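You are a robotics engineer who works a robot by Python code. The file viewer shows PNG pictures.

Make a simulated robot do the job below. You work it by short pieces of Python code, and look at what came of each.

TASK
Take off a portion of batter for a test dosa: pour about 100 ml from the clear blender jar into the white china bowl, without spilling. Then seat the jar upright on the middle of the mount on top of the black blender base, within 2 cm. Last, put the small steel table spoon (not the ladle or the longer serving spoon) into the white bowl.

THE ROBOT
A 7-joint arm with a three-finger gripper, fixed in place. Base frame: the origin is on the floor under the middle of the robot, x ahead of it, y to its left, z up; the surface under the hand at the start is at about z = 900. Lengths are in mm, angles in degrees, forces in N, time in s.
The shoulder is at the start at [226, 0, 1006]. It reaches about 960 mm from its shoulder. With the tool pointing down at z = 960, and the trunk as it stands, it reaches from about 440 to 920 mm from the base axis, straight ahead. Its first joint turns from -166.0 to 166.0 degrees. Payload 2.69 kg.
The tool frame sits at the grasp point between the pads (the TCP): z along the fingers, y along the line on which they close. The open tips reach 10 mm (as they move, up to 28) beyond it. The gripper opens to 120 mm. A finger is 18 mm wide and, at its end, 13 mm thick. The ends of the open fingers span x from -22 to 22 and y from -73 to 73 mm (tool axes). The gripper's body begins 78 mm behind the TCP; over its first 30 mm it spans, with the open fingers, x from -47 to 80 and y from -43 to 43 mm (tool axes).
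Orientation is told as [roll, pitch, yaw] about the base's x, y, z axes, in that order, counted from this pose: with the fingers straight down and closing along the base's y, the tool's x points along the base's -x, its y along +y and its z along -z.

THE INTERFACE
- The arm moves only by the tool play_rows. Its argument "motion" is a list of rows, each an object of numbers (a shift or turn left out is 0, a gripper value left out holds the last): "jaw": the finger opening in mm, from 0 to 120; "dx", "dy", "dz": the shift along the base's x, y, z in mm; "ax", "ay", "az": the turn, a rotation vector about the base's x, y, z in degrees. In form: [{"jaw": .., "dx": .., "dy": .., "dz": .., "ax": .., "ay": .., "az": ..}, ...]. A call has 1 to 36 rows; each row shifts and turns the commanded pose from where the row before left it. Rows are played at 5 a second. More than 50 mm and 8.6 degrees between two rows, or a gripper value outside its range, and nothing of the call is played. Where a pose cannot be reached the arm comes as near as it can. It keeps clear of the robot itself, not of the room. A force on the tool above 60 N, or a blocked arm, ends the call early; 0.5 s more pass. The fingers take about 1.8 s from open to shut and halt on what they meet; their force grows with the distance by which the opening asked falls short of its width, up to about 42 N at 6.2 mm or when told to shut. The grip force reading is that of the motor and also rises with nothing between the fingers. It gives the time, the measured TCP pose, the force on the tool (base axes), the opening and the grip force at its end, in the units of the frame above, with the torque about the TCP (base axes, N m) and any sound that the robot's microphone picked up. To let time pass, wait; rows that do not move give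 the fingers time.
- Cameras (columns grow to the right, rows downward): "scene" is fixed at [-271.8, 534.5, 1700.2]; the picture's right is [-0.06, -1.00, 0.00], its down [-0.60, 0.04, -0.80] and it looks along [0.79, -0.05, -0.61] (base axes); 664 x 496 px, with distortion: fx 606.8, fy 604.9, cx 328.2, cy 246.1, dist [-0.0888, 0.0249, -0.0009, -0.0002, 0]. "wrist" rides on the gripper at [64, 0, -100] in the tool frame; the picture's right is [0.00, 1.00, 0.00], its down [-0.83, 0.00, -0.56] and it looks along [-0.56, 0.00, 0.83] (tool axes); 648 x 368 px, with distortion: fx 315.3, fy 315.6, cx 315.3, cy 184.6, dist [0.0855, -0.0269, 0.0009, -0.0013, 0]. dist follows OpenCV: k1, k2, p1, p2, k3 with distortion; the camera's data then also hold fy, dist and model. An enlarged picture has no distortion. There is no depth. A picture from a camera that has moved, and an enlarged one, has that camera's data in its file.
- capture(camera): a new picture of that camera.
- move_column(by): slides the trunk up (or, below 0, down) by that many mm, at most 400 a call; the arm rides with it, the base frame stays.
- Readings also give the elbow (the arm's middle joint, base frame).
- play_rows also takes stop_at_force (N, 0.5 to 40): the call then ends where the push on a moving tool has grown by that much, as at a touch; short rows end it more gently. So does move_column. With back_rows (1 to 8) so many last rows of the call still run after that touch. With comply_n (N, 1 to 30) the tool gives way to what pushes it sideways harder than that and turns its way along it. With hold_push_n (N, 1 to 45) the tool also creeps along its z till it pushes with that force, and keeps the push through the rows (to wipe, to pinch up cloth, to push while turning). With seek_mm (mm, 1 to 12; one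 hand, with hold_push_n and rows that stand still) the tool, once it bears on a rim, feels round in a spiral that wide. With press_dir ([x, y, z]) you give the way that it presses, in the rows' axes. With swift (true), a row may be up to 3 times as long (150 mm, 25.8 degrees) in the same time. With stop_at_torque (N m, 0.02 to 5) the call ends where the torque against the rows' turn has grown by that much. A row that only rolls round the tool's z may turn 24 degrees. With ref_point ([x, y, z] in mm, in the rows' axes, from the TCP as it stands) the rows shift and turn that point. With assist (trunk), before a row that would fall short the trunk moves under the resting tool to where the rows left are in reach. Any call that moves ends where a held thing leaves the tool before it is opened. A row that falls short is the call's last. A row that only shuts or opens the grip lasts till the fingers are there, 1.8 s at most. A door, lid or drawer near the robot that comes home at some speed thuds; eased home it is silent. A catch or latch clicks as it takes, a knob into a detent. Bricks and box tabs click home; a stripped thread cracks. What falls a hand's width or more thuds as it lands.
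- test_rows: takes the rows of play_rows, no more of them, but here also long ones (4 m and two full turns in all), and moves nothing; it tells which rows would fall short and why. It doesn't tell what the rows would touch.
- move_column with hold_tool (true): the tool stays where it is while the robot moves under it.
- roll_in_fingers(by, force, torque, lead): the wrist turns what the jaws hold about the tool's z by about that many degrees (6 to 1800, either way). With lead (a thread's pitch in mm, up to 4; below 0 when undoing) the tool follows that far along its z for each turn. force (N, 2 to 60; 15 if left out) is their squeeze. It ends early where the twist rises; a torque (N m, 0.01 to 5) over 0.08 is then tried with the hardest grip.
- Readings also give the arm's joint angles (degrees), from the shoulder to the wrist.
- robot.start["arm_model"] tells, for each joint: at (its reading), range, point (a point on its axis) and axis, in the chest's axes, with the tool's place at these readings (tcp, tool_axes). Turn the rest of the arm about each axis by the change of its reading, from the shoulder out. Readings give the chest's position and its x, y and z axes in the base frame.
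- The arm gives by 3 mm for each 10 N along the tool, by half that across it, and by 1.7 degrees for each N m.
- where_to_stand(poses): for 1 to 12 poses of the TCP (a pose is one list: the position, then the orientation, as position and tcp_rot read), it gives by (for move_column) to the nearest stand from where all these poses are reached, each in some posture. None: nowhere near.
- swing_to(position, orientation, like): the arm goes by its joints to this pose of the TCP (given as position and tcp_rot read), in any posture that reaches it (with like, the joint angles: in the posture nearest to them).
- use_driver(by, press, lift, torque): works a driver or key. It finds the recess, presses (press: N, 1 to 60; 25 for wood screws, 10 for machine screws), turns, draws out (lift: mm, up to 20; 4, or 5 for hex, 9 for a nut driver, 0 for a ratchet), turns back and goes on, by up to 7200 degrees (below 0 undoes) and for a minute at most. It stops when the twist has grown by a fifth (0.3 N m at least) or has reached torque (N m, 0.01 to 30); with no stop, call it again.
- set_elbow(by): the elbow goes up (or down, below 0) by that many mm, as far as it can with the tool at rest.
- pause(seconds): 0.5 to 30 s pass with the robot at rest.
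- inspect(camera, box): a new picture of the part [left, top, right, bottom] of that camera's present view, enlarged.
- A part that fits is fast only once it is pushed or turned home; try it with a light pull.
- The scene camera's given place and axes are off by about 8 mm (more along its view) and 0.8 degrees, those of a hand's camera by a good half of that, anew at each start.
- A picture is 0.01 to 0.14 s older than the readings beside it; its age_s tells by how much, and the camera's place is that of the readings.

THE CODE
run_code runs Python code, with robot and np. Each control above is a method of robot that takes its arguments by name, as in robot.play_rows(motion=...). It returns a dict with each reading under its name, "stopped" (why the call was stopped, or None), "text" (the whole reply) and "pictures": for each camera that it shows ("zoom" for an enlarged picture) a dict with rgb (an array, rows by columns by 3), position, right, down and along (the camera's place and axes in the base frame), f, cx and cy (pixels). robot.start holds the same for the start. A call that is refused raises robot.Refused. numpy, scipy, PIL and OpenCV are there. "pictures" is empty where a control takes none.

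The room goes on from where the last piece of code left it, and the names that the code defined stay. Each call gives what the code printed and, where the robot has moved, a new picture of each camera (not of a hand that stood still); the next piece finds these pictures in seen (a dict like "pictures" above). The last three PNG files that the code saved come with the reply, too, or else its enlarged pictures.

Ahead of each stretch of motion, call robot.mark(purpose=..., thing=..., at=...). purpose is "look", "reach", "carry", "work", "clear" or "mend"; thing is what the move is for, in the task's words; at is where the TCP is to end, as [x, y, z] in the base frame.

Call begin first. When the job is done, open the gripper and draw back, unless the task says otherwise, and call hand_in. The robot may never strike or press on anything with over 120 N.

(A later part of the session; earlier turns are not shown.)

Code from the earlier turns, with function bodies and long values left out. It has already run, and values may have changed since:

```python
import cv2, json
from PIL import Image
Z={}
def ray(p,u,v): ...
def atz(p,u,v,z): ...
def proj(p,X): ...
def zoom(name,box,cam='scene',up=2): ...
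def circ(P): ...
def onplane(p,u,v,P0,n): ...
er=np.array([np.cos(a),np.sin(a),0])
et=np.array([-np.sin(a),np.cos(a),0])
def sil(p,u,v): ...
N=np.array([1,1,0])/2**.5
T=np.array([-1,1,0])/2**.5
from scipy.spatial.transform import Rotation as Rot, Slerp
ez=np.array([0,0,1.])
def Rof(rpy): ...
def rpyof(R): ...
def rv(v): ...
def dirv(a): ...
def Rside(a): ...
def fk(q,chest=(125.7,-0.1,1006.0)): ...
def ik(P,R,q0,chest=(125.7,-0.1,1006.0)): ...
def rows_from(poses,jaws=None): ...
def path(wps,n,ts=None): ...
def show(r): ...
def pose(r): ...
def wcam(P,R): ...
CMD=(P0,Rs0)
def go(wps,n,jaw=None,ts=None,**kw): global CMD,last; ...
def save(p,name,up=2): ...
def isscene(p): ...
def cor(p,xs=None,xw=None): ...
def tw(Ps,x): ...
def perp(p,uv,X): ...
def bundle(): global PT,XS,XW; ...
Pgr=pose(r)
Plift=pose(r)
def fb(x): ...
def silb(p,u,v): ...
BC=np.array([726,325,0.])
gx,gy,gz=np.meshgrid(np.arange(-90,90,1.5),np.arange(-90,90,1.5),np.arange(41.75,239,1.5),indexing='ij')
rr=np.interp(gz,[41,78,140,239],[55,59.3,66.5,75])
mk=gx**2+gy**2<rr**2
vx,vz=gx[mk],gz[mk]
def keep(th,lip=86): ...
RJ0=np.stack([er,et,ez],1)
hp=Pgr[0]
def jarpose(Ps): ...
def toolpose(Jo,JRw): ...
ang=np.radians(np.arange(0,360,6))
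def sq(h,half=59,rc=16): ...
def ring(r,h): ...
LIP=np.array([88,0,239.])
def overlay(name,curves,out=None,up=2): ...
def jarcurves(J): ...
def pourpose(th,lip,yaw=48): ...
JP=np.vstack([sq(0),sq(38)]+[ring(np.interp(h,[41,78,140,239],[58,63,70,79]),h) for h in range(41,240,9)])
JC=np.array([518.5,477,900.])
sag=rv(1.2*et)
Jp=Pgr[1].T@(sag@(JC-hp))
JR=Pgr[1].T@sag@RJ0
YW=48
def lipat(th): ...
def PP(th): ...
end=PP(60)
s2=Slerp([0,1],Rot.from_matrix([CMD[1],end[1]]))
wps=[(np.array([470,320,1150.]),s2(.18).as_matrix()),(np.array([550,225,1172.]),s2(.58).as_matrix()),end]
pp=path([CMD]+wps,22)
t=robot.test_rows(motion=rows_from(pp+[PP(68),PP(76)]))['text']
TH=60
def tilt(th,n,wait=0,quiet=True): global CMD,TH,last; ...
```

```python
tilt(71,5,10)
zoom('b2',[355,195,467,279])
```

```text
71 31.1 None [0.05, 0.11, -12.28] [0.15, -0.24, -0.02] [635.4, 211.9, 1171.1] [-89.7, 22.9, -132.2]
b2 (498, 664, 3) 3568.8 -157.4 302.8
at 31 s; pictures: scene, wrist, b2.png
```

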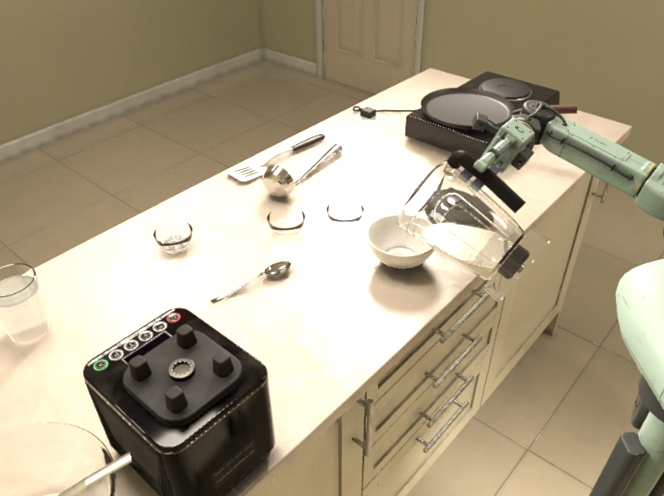

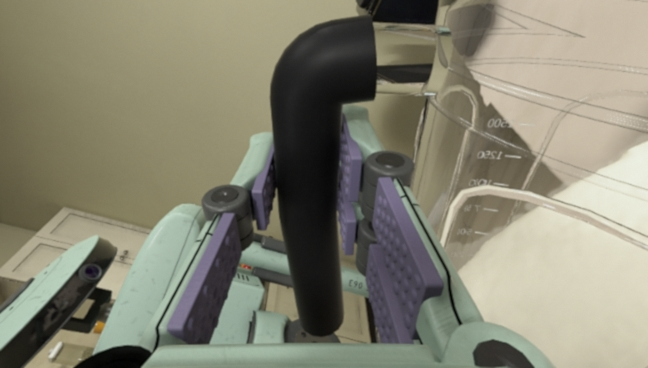

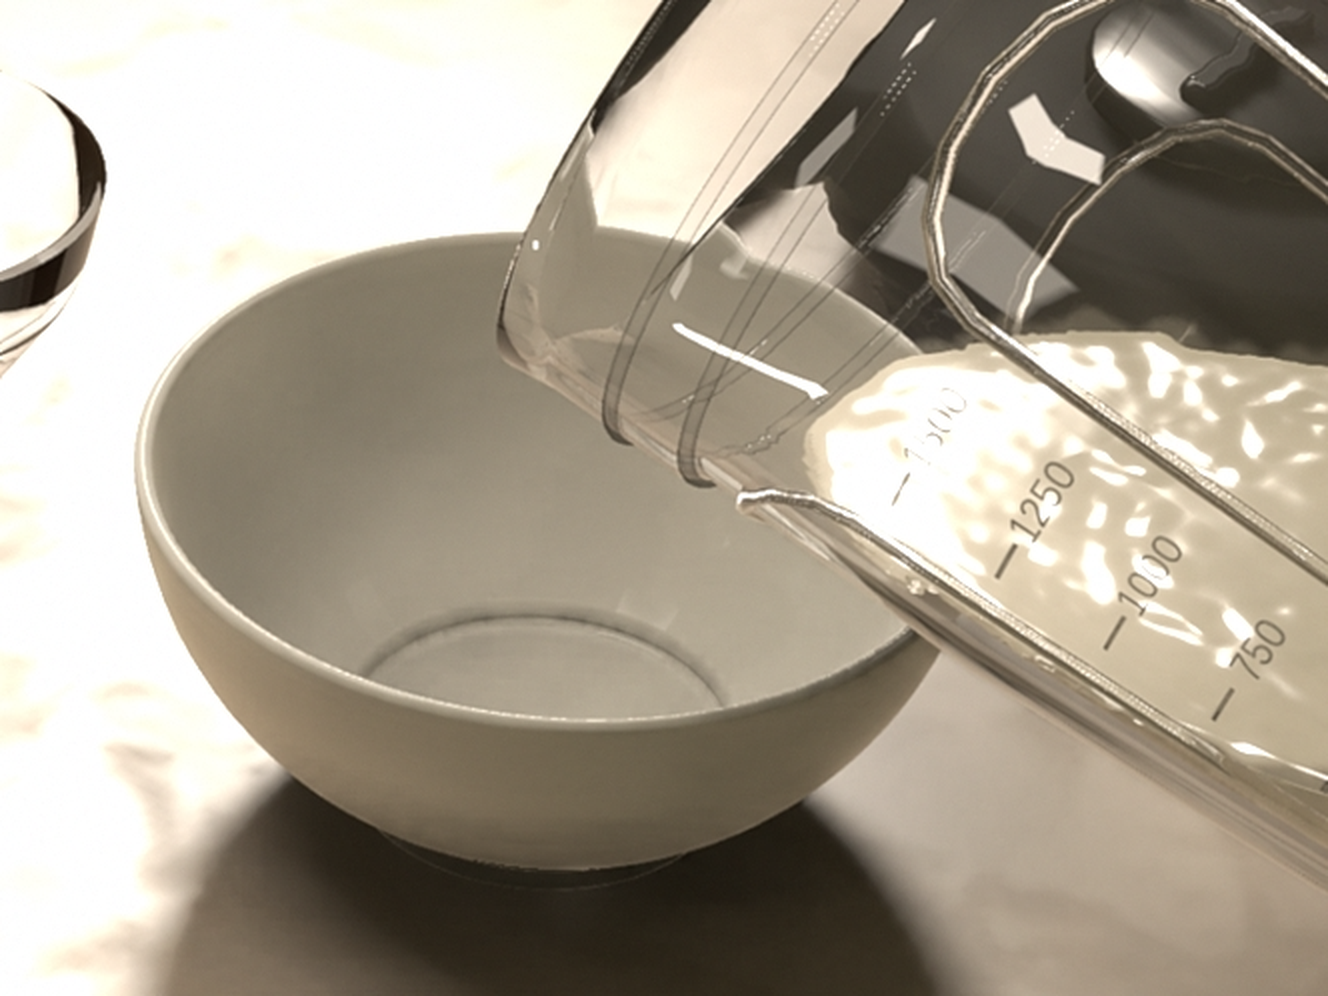

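```python
tilt(74,4,8)
zoom('b3',[355,195,467,279])
```

```text
74 33.6 None [-0.07, -0.28, -12.0] [0.12, -0.25, -0.01] [640.8, 217.3, 1175.7] [-89.9, 19.9, -132.2]
b3 (498, 664, 3) 3568.8 -157.4 302.8
at 34 s; pictures: scene, wrist, b3.png
```

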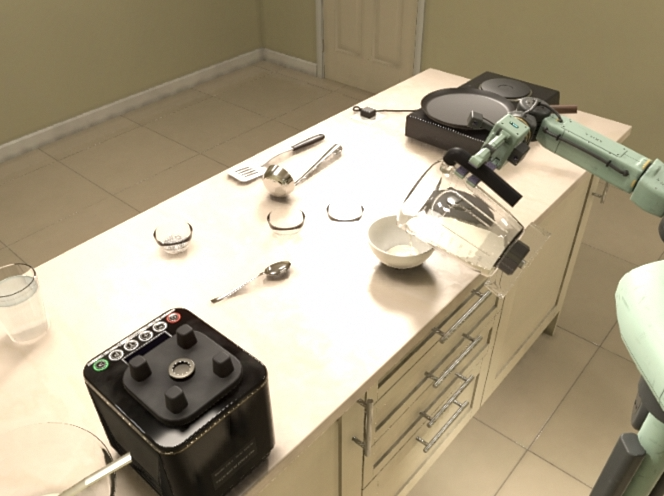

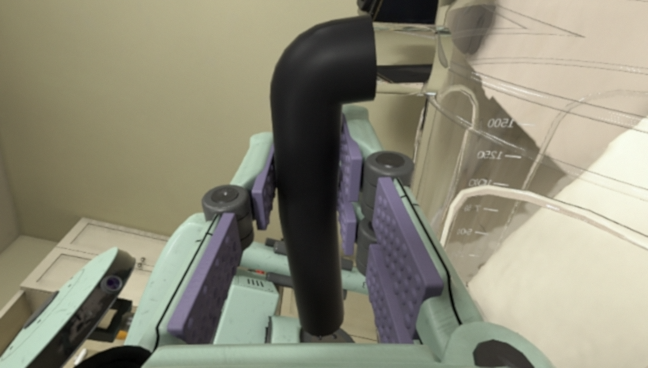

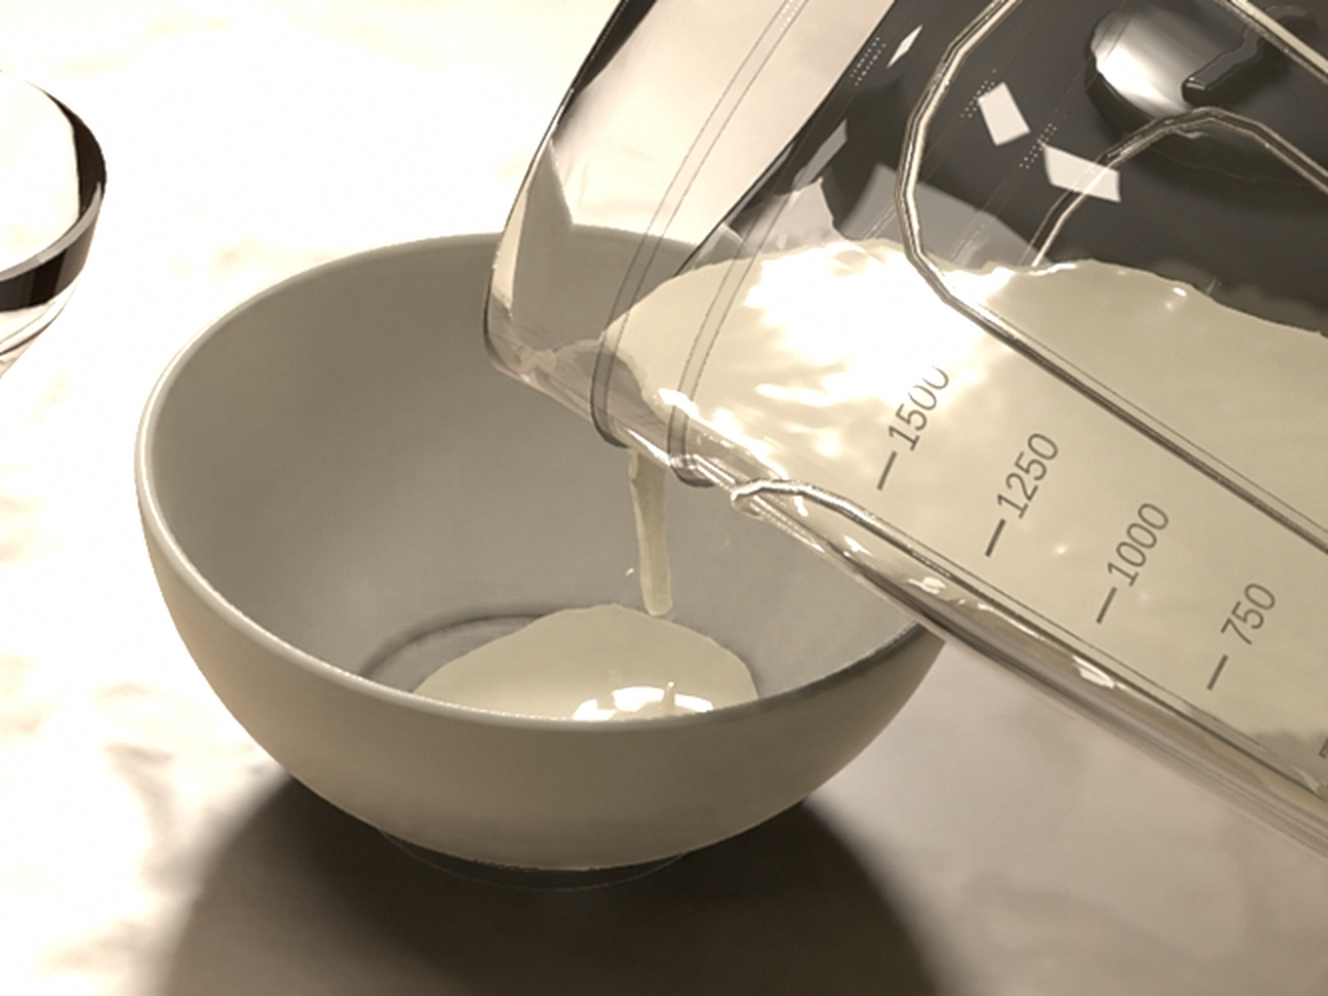

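```python
FB=-12.19
for i in range(2):
    r=robot.pause(seconds=1.5); print(r['time'],r['mean force'],round((r['mean force'][2]-FB)/9.81*1000))
    if r['mean force'][2]-FB>0.85: tilt(62,3); break
zoom('b4',[355,195,467,279])
```

```text
39.2 [-0.14, 0.2, -11.49] 71
41.1 [-0.12, 0.03, -11.27] 94
62 42.7 None None [0.06, -0.08, -0.03] [618.4, 192.2, 1163.1] [-89.9, 31.9, -132.3]
b4 (498, 664, 3) 3568.8 -157.4 302.8
at 44 s; pictures: scene, wrist, b4.png
```

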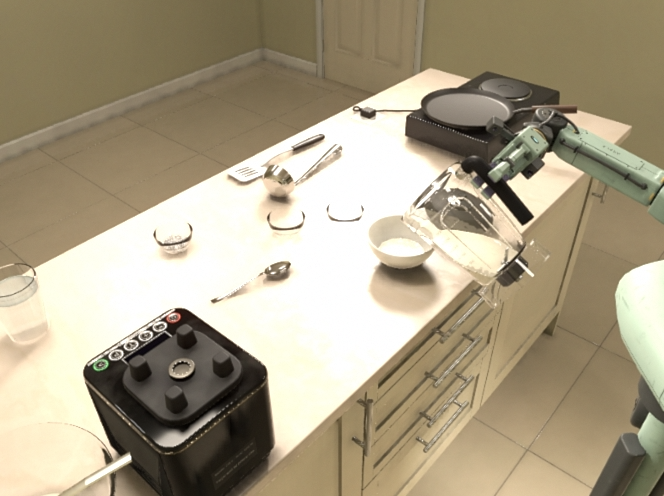

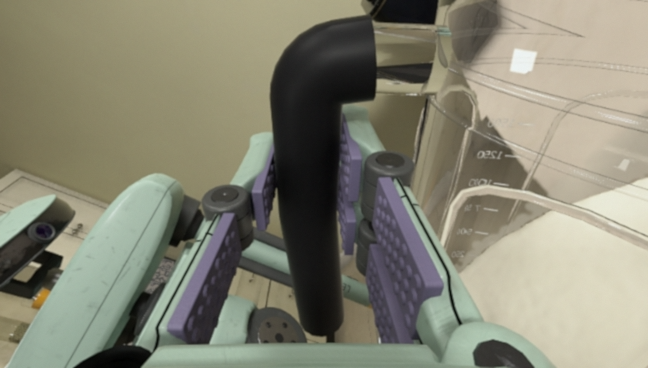

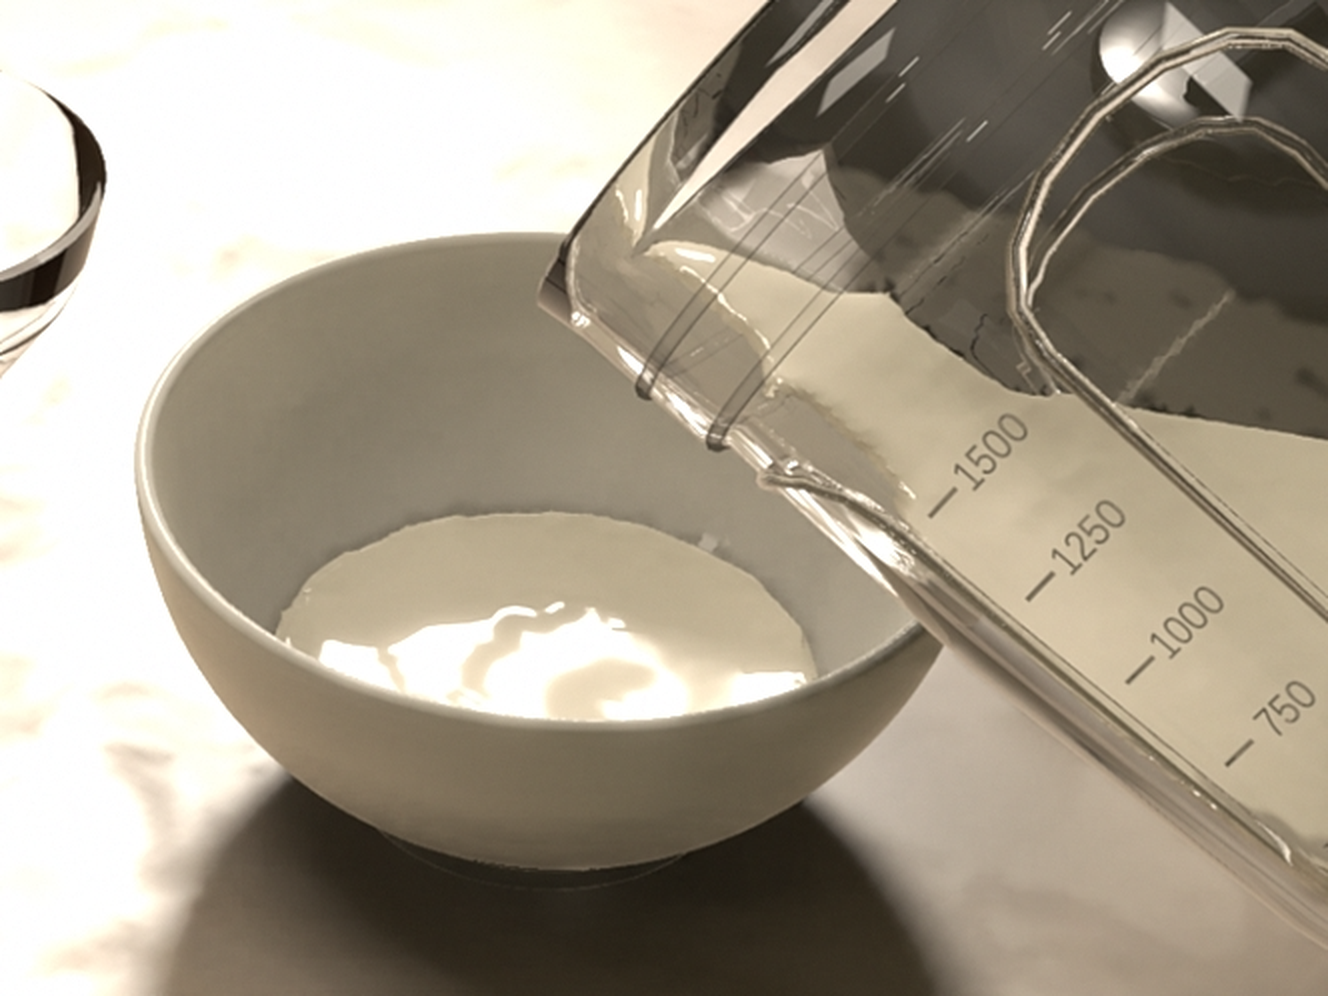

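```python
r=robot.pause(seconds=8); print(r['time'],r['mean force'],round((r['mean force'][2]-FB)/9.81*1000))
pool=[(277,630),(295,595),(320,568),(360,546),(420,520),(480,513),(560,512),(620,521),(680,540),(750,575),(795,620),(816,670)]
b=cor(Z['b4'])
for z in (914,917,920,923,926): print(z,circ([atz(b,u/2,v/2,z) for u,v in pool]))
zoom('b5',[355,195,467,279])
```

```text
54.9 [0.02, -0.02, -11.23] 98
914 (array([732.5, 322.5]), np.float64(49.14699662656031), np.float64(0.32080713364327723))
917 (array([728.7, 323.3]), np.float64(48.96084806926611), np.float64(0.31959204850690437))
920 (array([724.9, 324.2]), np.float64(48.77469951197274), np.float64(0.318376963370524))
923 (array([721.1, 325. ]), np.float64(48.58855095469249), np.float64(0.3171618782341581))
926 (array([717.4, 325.8]), np.float64(48.402402397388975), np.float64(0.31594679309783297))
b5 (498, 664, 3) 3568.8 -157.4 302.8
at 55 s; pictures: scene, wrist, b5.png
```

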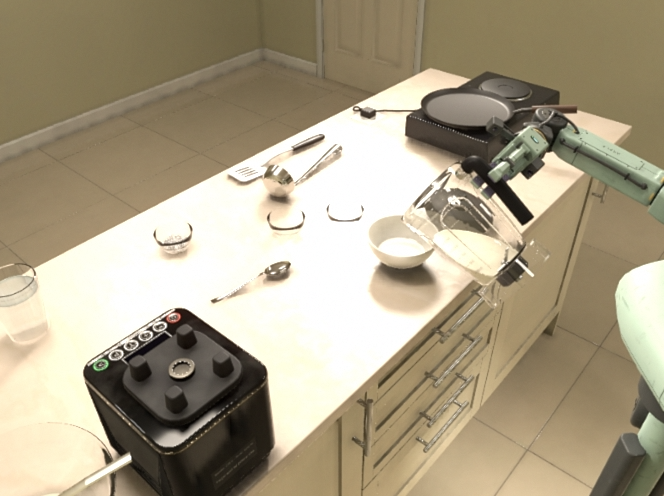

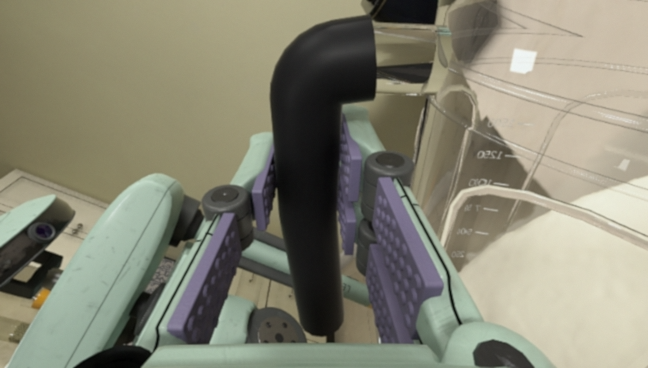

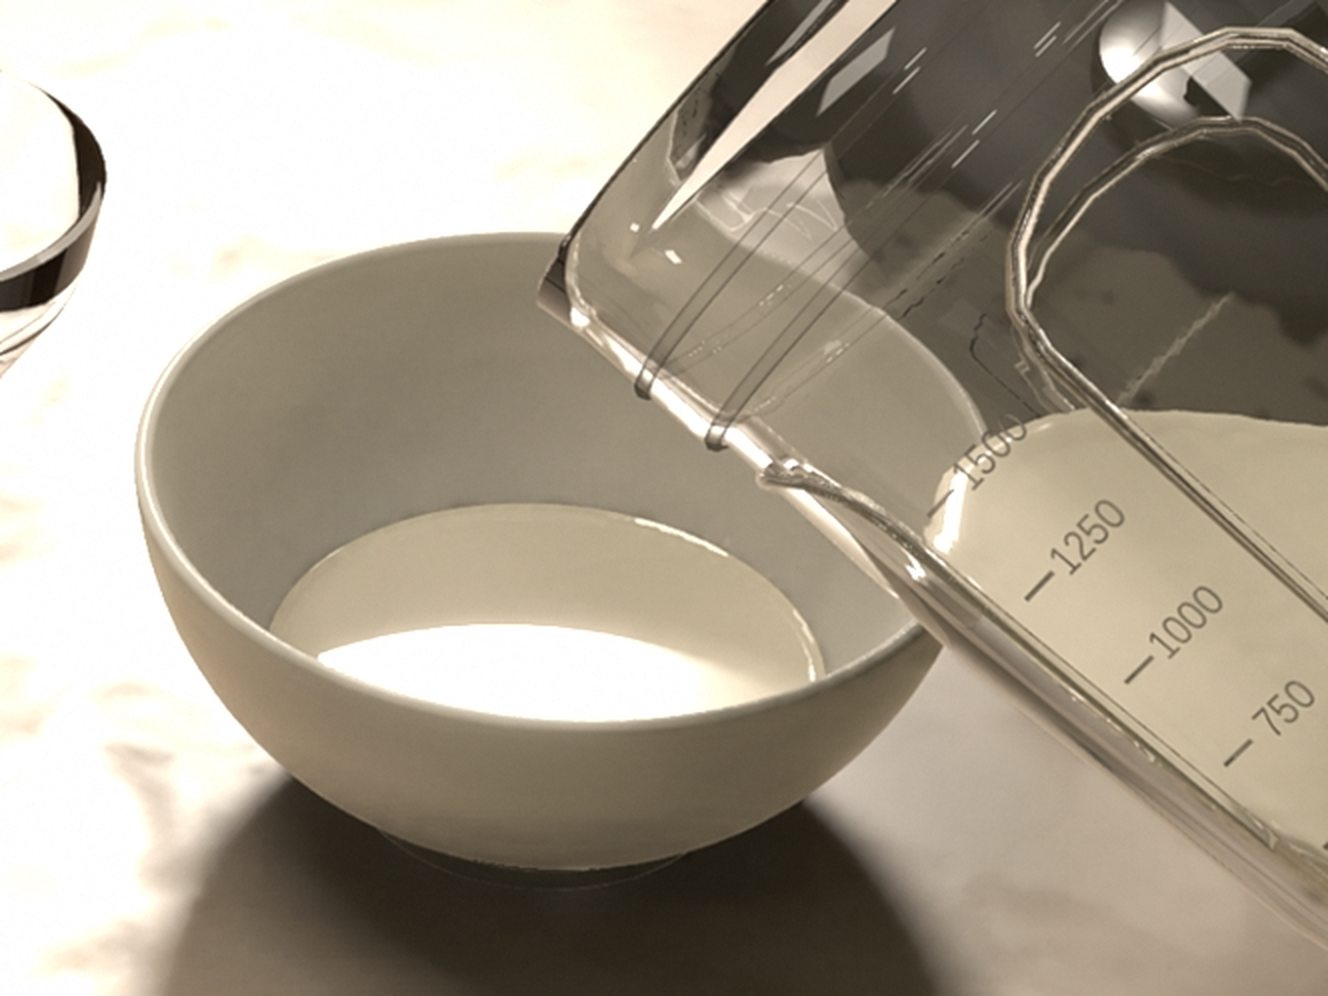

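```python
b=cor(Z['b5'])
pool=[(270,625),(285,597),(310,570),(350,541),(400,520),(460,506),(520,503),(580,506),(640,518),(700,539),(750,566),(795,607),(818,645),(825,672)]
rimo=[(135,460),(145,400),(180,350),(240,300),(330,258),(420,238),(510,231),(560,233),(975,415),(880,312)]
rimi=[(152,465),(160,520),(200,580),(270,637),(350,678),(450,708),(580,722),(700,714),(790,692),(860,660)]
fl=[(368,675),(390,652),(430,631),(480,618),(530,614),(580,619),(630,632),(680,657),(710,683),(724,703)]
for nm,pts,zs in [('rim',rimo,(962,965,968)),('rimi',rimi,(962,965,968)),('pool',pool,(918,920,922)),('floor',fl,(904,906,908))]:
    for z in zs: print(nm,z,circ([atz(b,u/2,v/2,z) for u,v in pts]))
ob=np.array([(140,520),(160,595),(200,675),(250,738),(310,790),(380,830),(450,856),(520,868),(600,868),(680,853),(750,828),(810,792),(870,742),(915,685),(942,645)])
obi=np.array([np.interp(np.linspace(0,len(ob)-1,200),range(len(ob)),ob[:,k]) for k in (0,1)]).T
for z in range(904,966,4):
    Q=np.array([atz(b,u/2,v/2,z)[:2] for u,v in obi]); d=np.linalg.norm(Q-[725.5,324.3],axis=1); print(z,d[:100].min().round(1),d[100:].min().round(1),end='; ')
p=Z['b_empty']['rgb'][280:380,160:390]; Image.fromarray(p).resize((1380,600),Image.LANCZOS).save('fl.png')
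```

```text
rim 962 (array([727. , 322.2]), np.float64(76.53118111835236), np.float64(0.8473073802152715))
rim 965 (array([722.9, 323.1]), np.float64(76.22261289511607), np.float64(0.843891097740233))
rim 968 (array([718.9, 323.9]), np.float64(75.91404467188634), np.float64(0.84047481526511))
rimi 962 (array([728.9, 324.5]), np.float64(71.0531024909447), np.float64(0.22118262451762746))
rimi 965 (array([724.9, 325.4]), np.float64(70.76662148711702), np.float64(0.22029083206834607))
rimi 968 (array([720.9, 326.2]), np.float64(70.48014048328824), np.float64(0.21939903961900634))
pool 918 (array([728.6, 323.3]), np.float64(50.0733885491163), np.float64(0.14440748427374817))
pool 920 (array([726. , 323.8]), np.float64(49.946308548344376), np.float64(0.1440409961300689))
pool 922 (array([723.5, 324.3]), np.float64(49.81922854755819), np.float64(0.14367450798647036))
floor 904 (array([728.4, 322.8]), np.float64(34.55008588636441), np.float64(0.07751942919452705))
floor 906 (array([725.9, 323.4]), np.float64(34.46393261098317), np.float64(0.07732612858298094))
floor 908 (array([723.4, 323.9]), np.float64(34.37777933559237), np.float64(0.07713282797139966))
904 36.0 35.6; 908 40.8 40.5; 912 45.7 45.3; 916 50.5 49.7; 920 54.6 53.9; 924 58.2 57.3; 928 61.3 60.3; 932 63.8 62.8; 936 66.3 65.0; 940 68.0 66.8; 944 69.7 68.6; 948 71.2 70.1; 952 72.2 71.6; 956 73.2 73.2; 960 74.2 75.2; 964 75.3 77.4;
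at 55 s; pictures: fl.png
```

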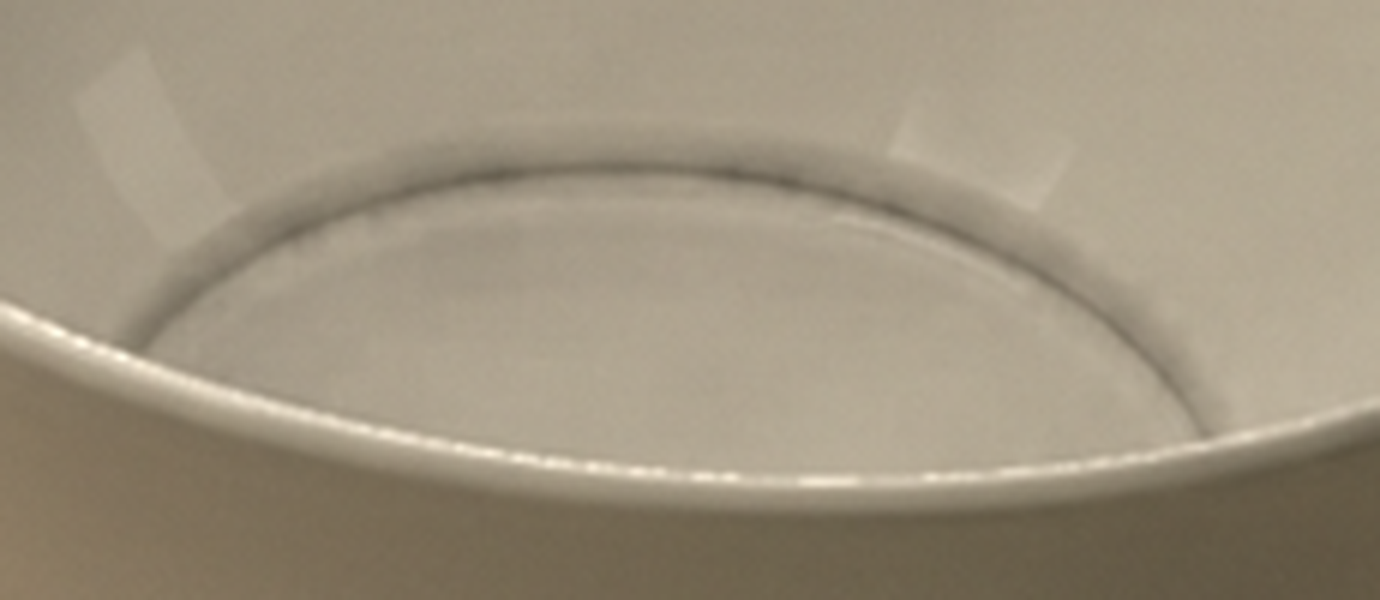

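```python
def yel(p):
    a=cv2.GaussianBlur(p['rgb'].astype(np.float32),(0,0),1.0); return (a[...,1]-a[...,2])/(a[...,1]+1)*100
def feat(p):
    y=yel(p); ref=np.median(y[215:235,230:290])
    st=y[236:250,305:335].mean(0).max()-ref
    col=y[225:290,235:285].mean(1); hi=np.median(col[-20:]); e=225+np.argmax(col>(ref+hi)/2)
    k=e-225; e=e-1+((ref+hi)/2-col[k-1])/(col[k]-col[k-1]+1e-6)
    return round(float(st),1),round(float(2*e),1),round(float(hi-ref),1)
for n in ['b_empty','b1','b2','b3','b4','b5']: print(n,feat(Z[n]))
```

```text
b_empty (0.2, 449.2, -0.7)
b1 (-0.0, 449.1, -0.8)
b2 (-0.1, 449.0, -0.8)
b3 (6.3, 448.9, -0.8)
b4 (0.1, 514.6, 2.1)
b5 (0.0, 501.1, 1.8)
at 55 s; pictures: none, as the robot has not moved
```

```python
robot.mark(purpose='work',thing='pour batter into the white china bowl',at=[float(x) for x in PP(74)[0]])
r=tilt(74,8); t0=r['time']; ts_=None; fr=[]; flow=0; tp=t0
try:
    for i in range(60):
        r=robot.inspect(camera='scene',box=[355,195,467,279]); p=r['pictures']['zoom']; f=feat(p); fr.append(p)
        t=r.get('time')
        if t is None or t-tp<0.15: t=robot.play_rows(motion=[{'dx':0}])['time']
        if f[0]>2.5: flow+=t-tp
        tp=t; print(t,f,round(flow,1))
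        if flow>=2.7 or (flow>1 and 470<f[1]<494) or t-t0>9: break
finally:
    tilt(62,3)
robot.pause(seconds=1)
r=robot.pause(seconds=6); print(r['time'],r['mean force'],round((r['mean force'][2]-FB)/9.81*1000))
p=zoom('b6',[355,195,467,279]); print(feat(p))
ims=[q['rgb'][110:380,120:480] for q in fr[-12:]]; ims+=[ims[0]*0]*(-len(ims)%4)
Image.fromarray(np.vstack([np.hstack(ims[i:i+4]) for i in range(0,len(ims),4)])).save('seq.png')
```

```text
74 56.8 None None [0.18, -0.23, -0.02] [641.0, 217.1, 1176.2] [-89.9, 20.3, -132.3]
57.9 (0.2, 501.3, 2.3) 0
59.0 (2.8, 500.3, 2.5) 1.1
60.1 (0.1, 501.4, 2.4) 1.1
61.3 (-0.2, 498.0, 2.4) 1.1
62.4 (0.1, 495.4, 2.3) 1.1
63.5 (-0.3, 493.7, 2.2) 1.1
62 64.9 None None [-0.03, -0.06, 0.03] [618.5, 191.9, 1163.6] [-89.8, 31.4, -132.0]
72.5 [-0.03, 0.0, -11.11] 110
b6 (498, 664, 3) 3568.8 -157.4 302.8
(0.2, 486.1, 1.4)
at 73 s; pictures: scene, wrist, b6.png, seq.png
```

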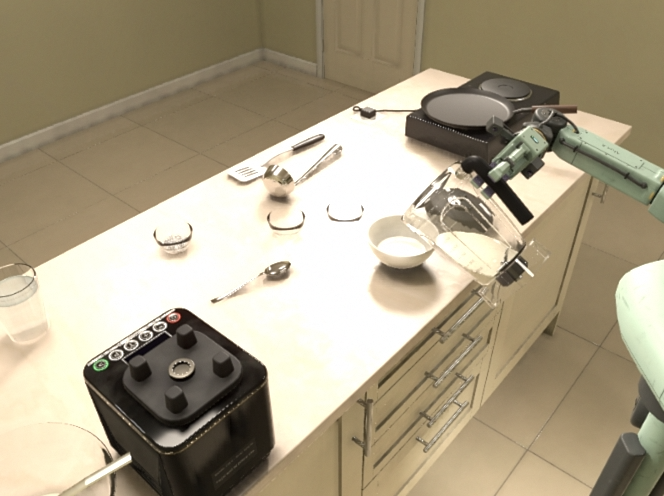

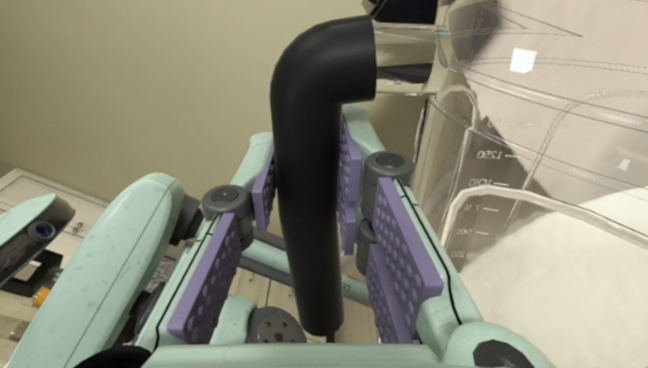

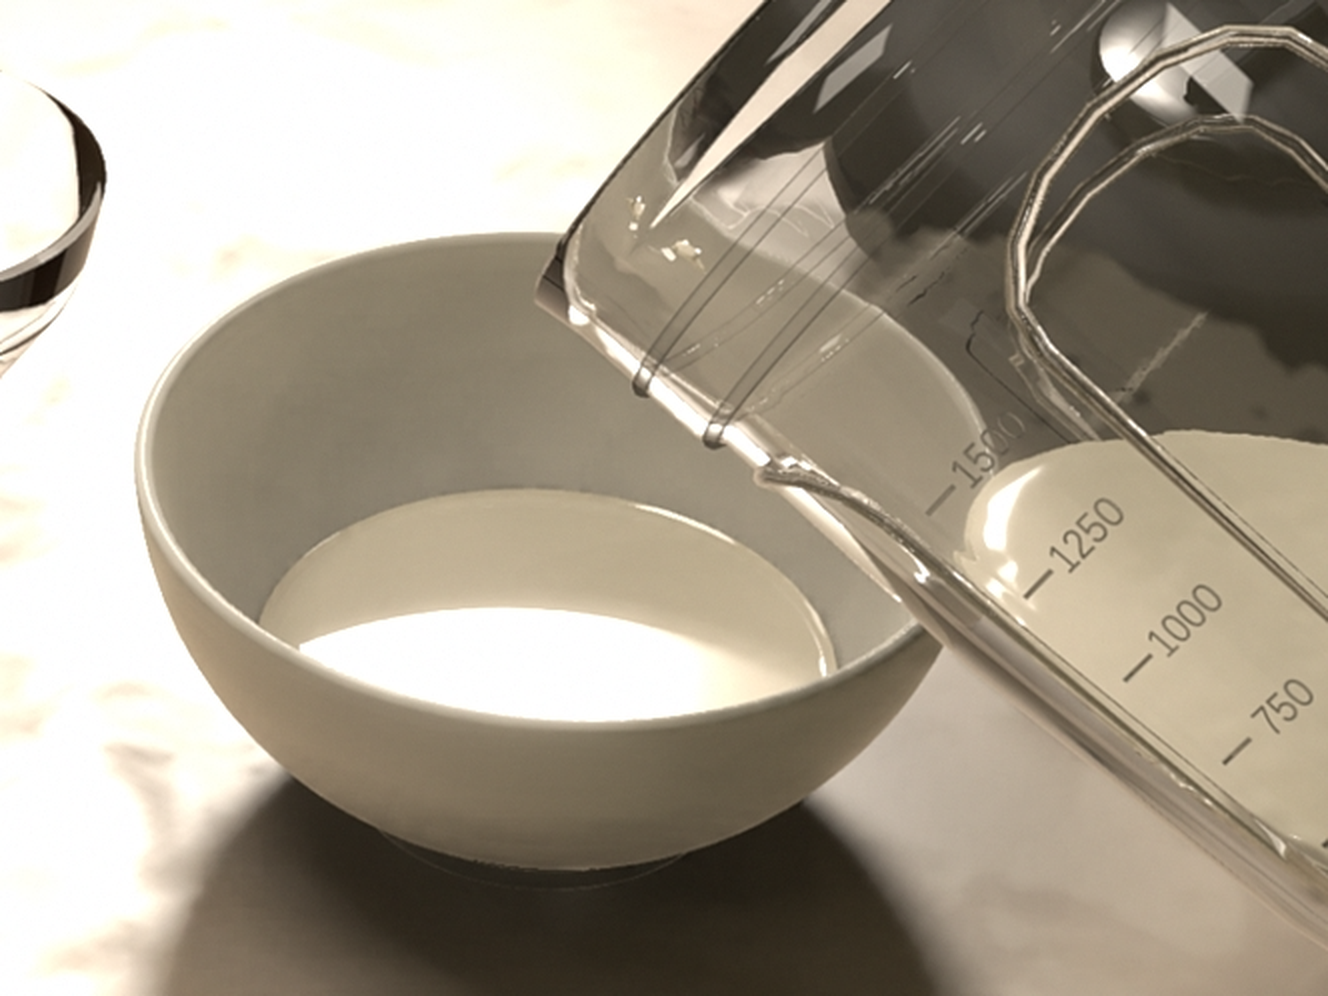

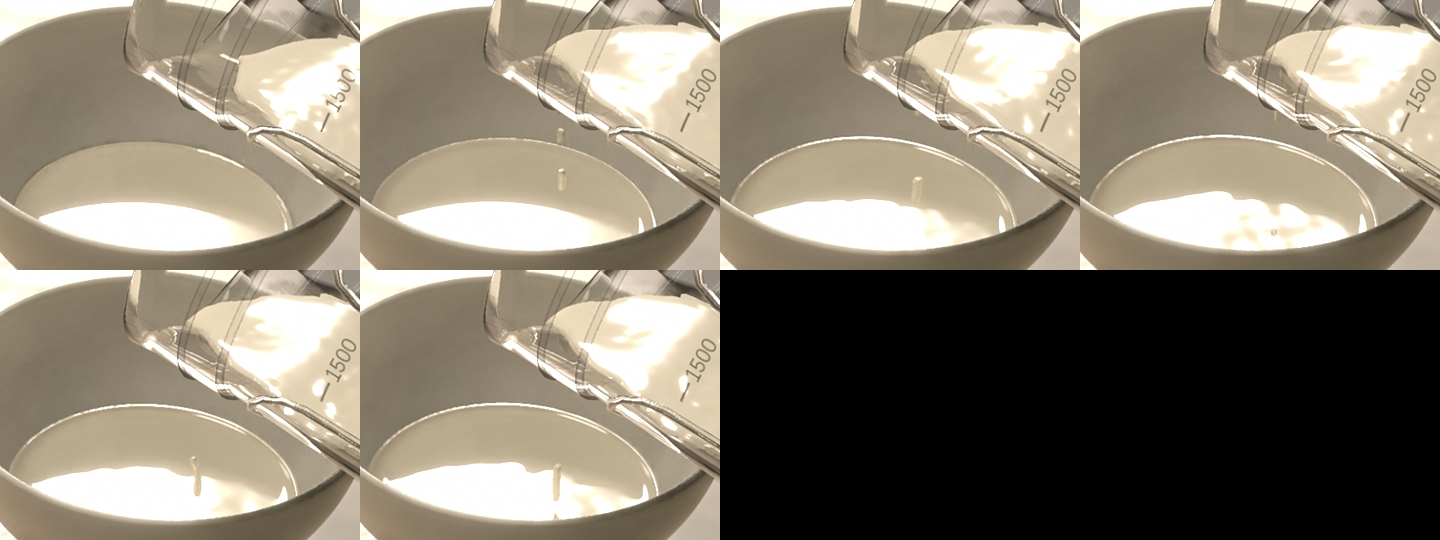

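```python
MC=PT['coup'].copy()
w=cor(Z['wm']); 
for uv in [(692,143),(490,5),(490,185)]: print(onplane(w,uv[0]/2,uv[1]/2,MC-(0 if uv[0]>600 else 38)*T,T))
m=cor(Z['mount'])
for z in (1116,1120,1124): print(z,np.array([atz(m,u/2,v/2,z) for u,v in [(672,157),(968,380),(577,668),(283,417)]]).mean(0))
Q=np.array([atz(m,u/2,v/2,1120) for u,v in [(672,157),(968,380),(577,668),(283,417)]]); print([np.degrees(np.arctan2(*(Q[i]-Q[i-1])[[1,0]])).round(1) for i in range(4)])
RM=np.stack([N,T,ez],1)
hov=toolpose(np.array([MC[0],MC[1],1142.]),RM); print(hov[0],rpyof(hov[1]))
s2=Slerp([0,1],Rot.from_matrix([CMD[1],hov[1]]))
wps=[(np.array([585,195,1195.]),s2(.3).as_matrix()),(np.array([470,325,1285.]),s2(.8).as_matrix()),(np.array([340,455,1328.]),hov[1]),(hov[0]-30*T+10*ez,hov[1]),hov]
pp=path([CMD]+wps,28); q=np.array(last['joint angles'])
for Ps in pp[::2]:
    J=jarpose(Ps); Q=J[0]+JP@J[1].T; q,e=ik(*Ps,q)
    print(Ps[0],Q[:,2].min().round(),np.hypot(np.linalg.norm((Q-BC)[:,:2],axis=1)-73.5,Q[:,2]-965).min().round(),(Q@T).max().round(),np.degrees(np.arccos(min(1,J[1][2,2]))).round(),fk(q)[2][3])
print(robot.test_rows(motion=rows_from(pp))['text'])
```

```text
[ 269.2  697.2 1096.3]
[ 268.1  642.4 1118. ]
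[ 268.9  643.2 1095.1]
1116 [ 274.   698.1 1116. ]
1120 [ 270.3  697.  1120. ]
1124 [ 266.7  695.9 1124. ]
[np.float64(-45.3), np.float64(-134.8), np.float64(134.8), np.float64(45.2)]
[ 189.7  607.3 1314. ] [92.  86.  46.8]
[ 617.5  193.4 1162.3] 924.0 28.0 -208.0 62.0 [ 520.4 -192.4 1089.8]
[ 614.9  193.5 1165.5] 925.0 32.0 -206.0 60.0 [ 519.7 -193.9 1089.1]
[ 606.4  193.7 1174.6] 929.0 42.0 -200.0 54.0 [ 517.2 -198.2 1087.4]
[ 588.4  194.8 1191.8] 944.0 59.0 -187.0 45.0 [ 512.5 -205.9 1085.2]
[ 559.1  213.1 1219. ] 976.0 68.0 -154.0 35.0 [ 511.8 -205.6 1088.1]
[ 520.4  261.7 1252. ] 1021.0 72.0 -94.0 25.0 [ 522.4 -184.1 1100.7]
[ 478.6  315.4 1280.6] 1069.0 122.0 -27.0 15.0 [ 535.3 -151.6 1116. ]
[ 436.9  359.2 1300.8] 1103.0 178.0 33.0 9.0 [ 541.6 -121.3 1134. ]
[ 392.6  403.  1318.5] 1132.0 238.0 94.0 5.0 [ 543.9  -85.8 1155.3]
[ 347.7  447.2 1327.8] 1153.0 297.0 157.0 1.0 [ 542.9  -45.9 1173.8]
[ 303.1  492.4 1327.8] 1156.0 350.0 220.0 0.0 [ 536.5   -2.8 1191. ]
[ 258.   538.4 1326.6] 1155.0 404.0 285.0 0.0 [ 523.3   44.7 1206.8]
[ 220.5  576.5 1324.7] 1153.0 451.0 338.0 0.0 [ 506.8   85.7 1216.9]
[ 198.   599.  1318.9] 1147.0 478.0 370.0 0.0 [ 498.   112.  1216.1]
[ 189.7  607.3 1314. ] 1142.0 487.0 382.0 0.0 [ 494.7  121.1 1215.4]
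every row is in reach
at 73 s; pictures: scene, wrist
```

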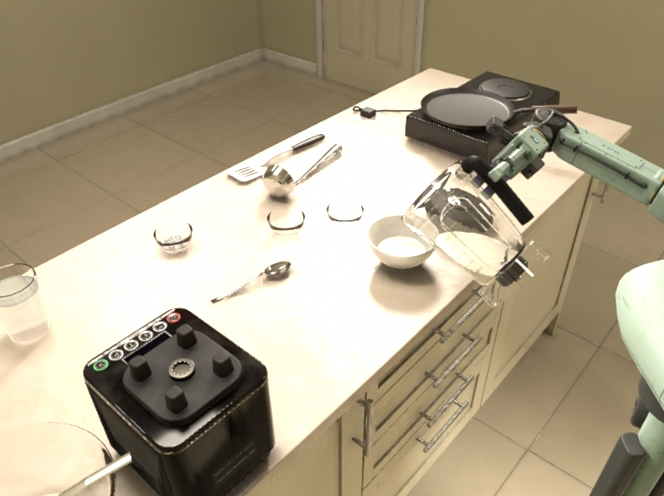

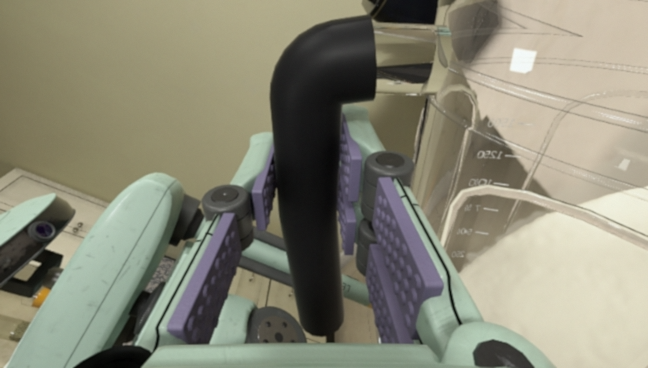

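```python
robot.mark(purpose='carry',thing='clear blender jar',at=[float(x) for x in hov[0]-46*ez])
r=go(wps,28)
r=robot.capture(camera='wrist'); save(r['pictures']['wrist'],'whov'); Phov=pose(r) if 'position' in r else pose(last)
zoom('hov',[90,270,270,430])
def mountcurves(): return [np.array([MC[0],MC[1],0])+sq(1096)@RM.T,MC[None]]
overlay('hov',jarcurves(jarpose(Phov))+mountcurves())
```

```text
{'stopped': None, 'time': 78.7, 'position': [191.7, 606.8, 1314.4], 'tcp_rot': [92.9, 86.8, 47.6], 'contact_force': [-0.2, -0.1, -11.0], 'wrist_torque': [-0.77, 0.69, -0.01], 'width': 26.1, 'gripper_force': 42.0, 'joint angles': [-19.7, 117.9, -68.5, 91.9, -23.1, 21.8, -37.9], 'elbow': [510.5, 138.2, 1184.2], 'chest position': [126.1, 0.1, 1005.5]}
cmd [ 189.7  607.3 1314. ] [92.  86.  46.8]
hov (498, 664, 3) 1834.9 788.1 -72.7
at 79 s; pictures: scene, wrist, whov.png, hov.png, hov_o.png
```

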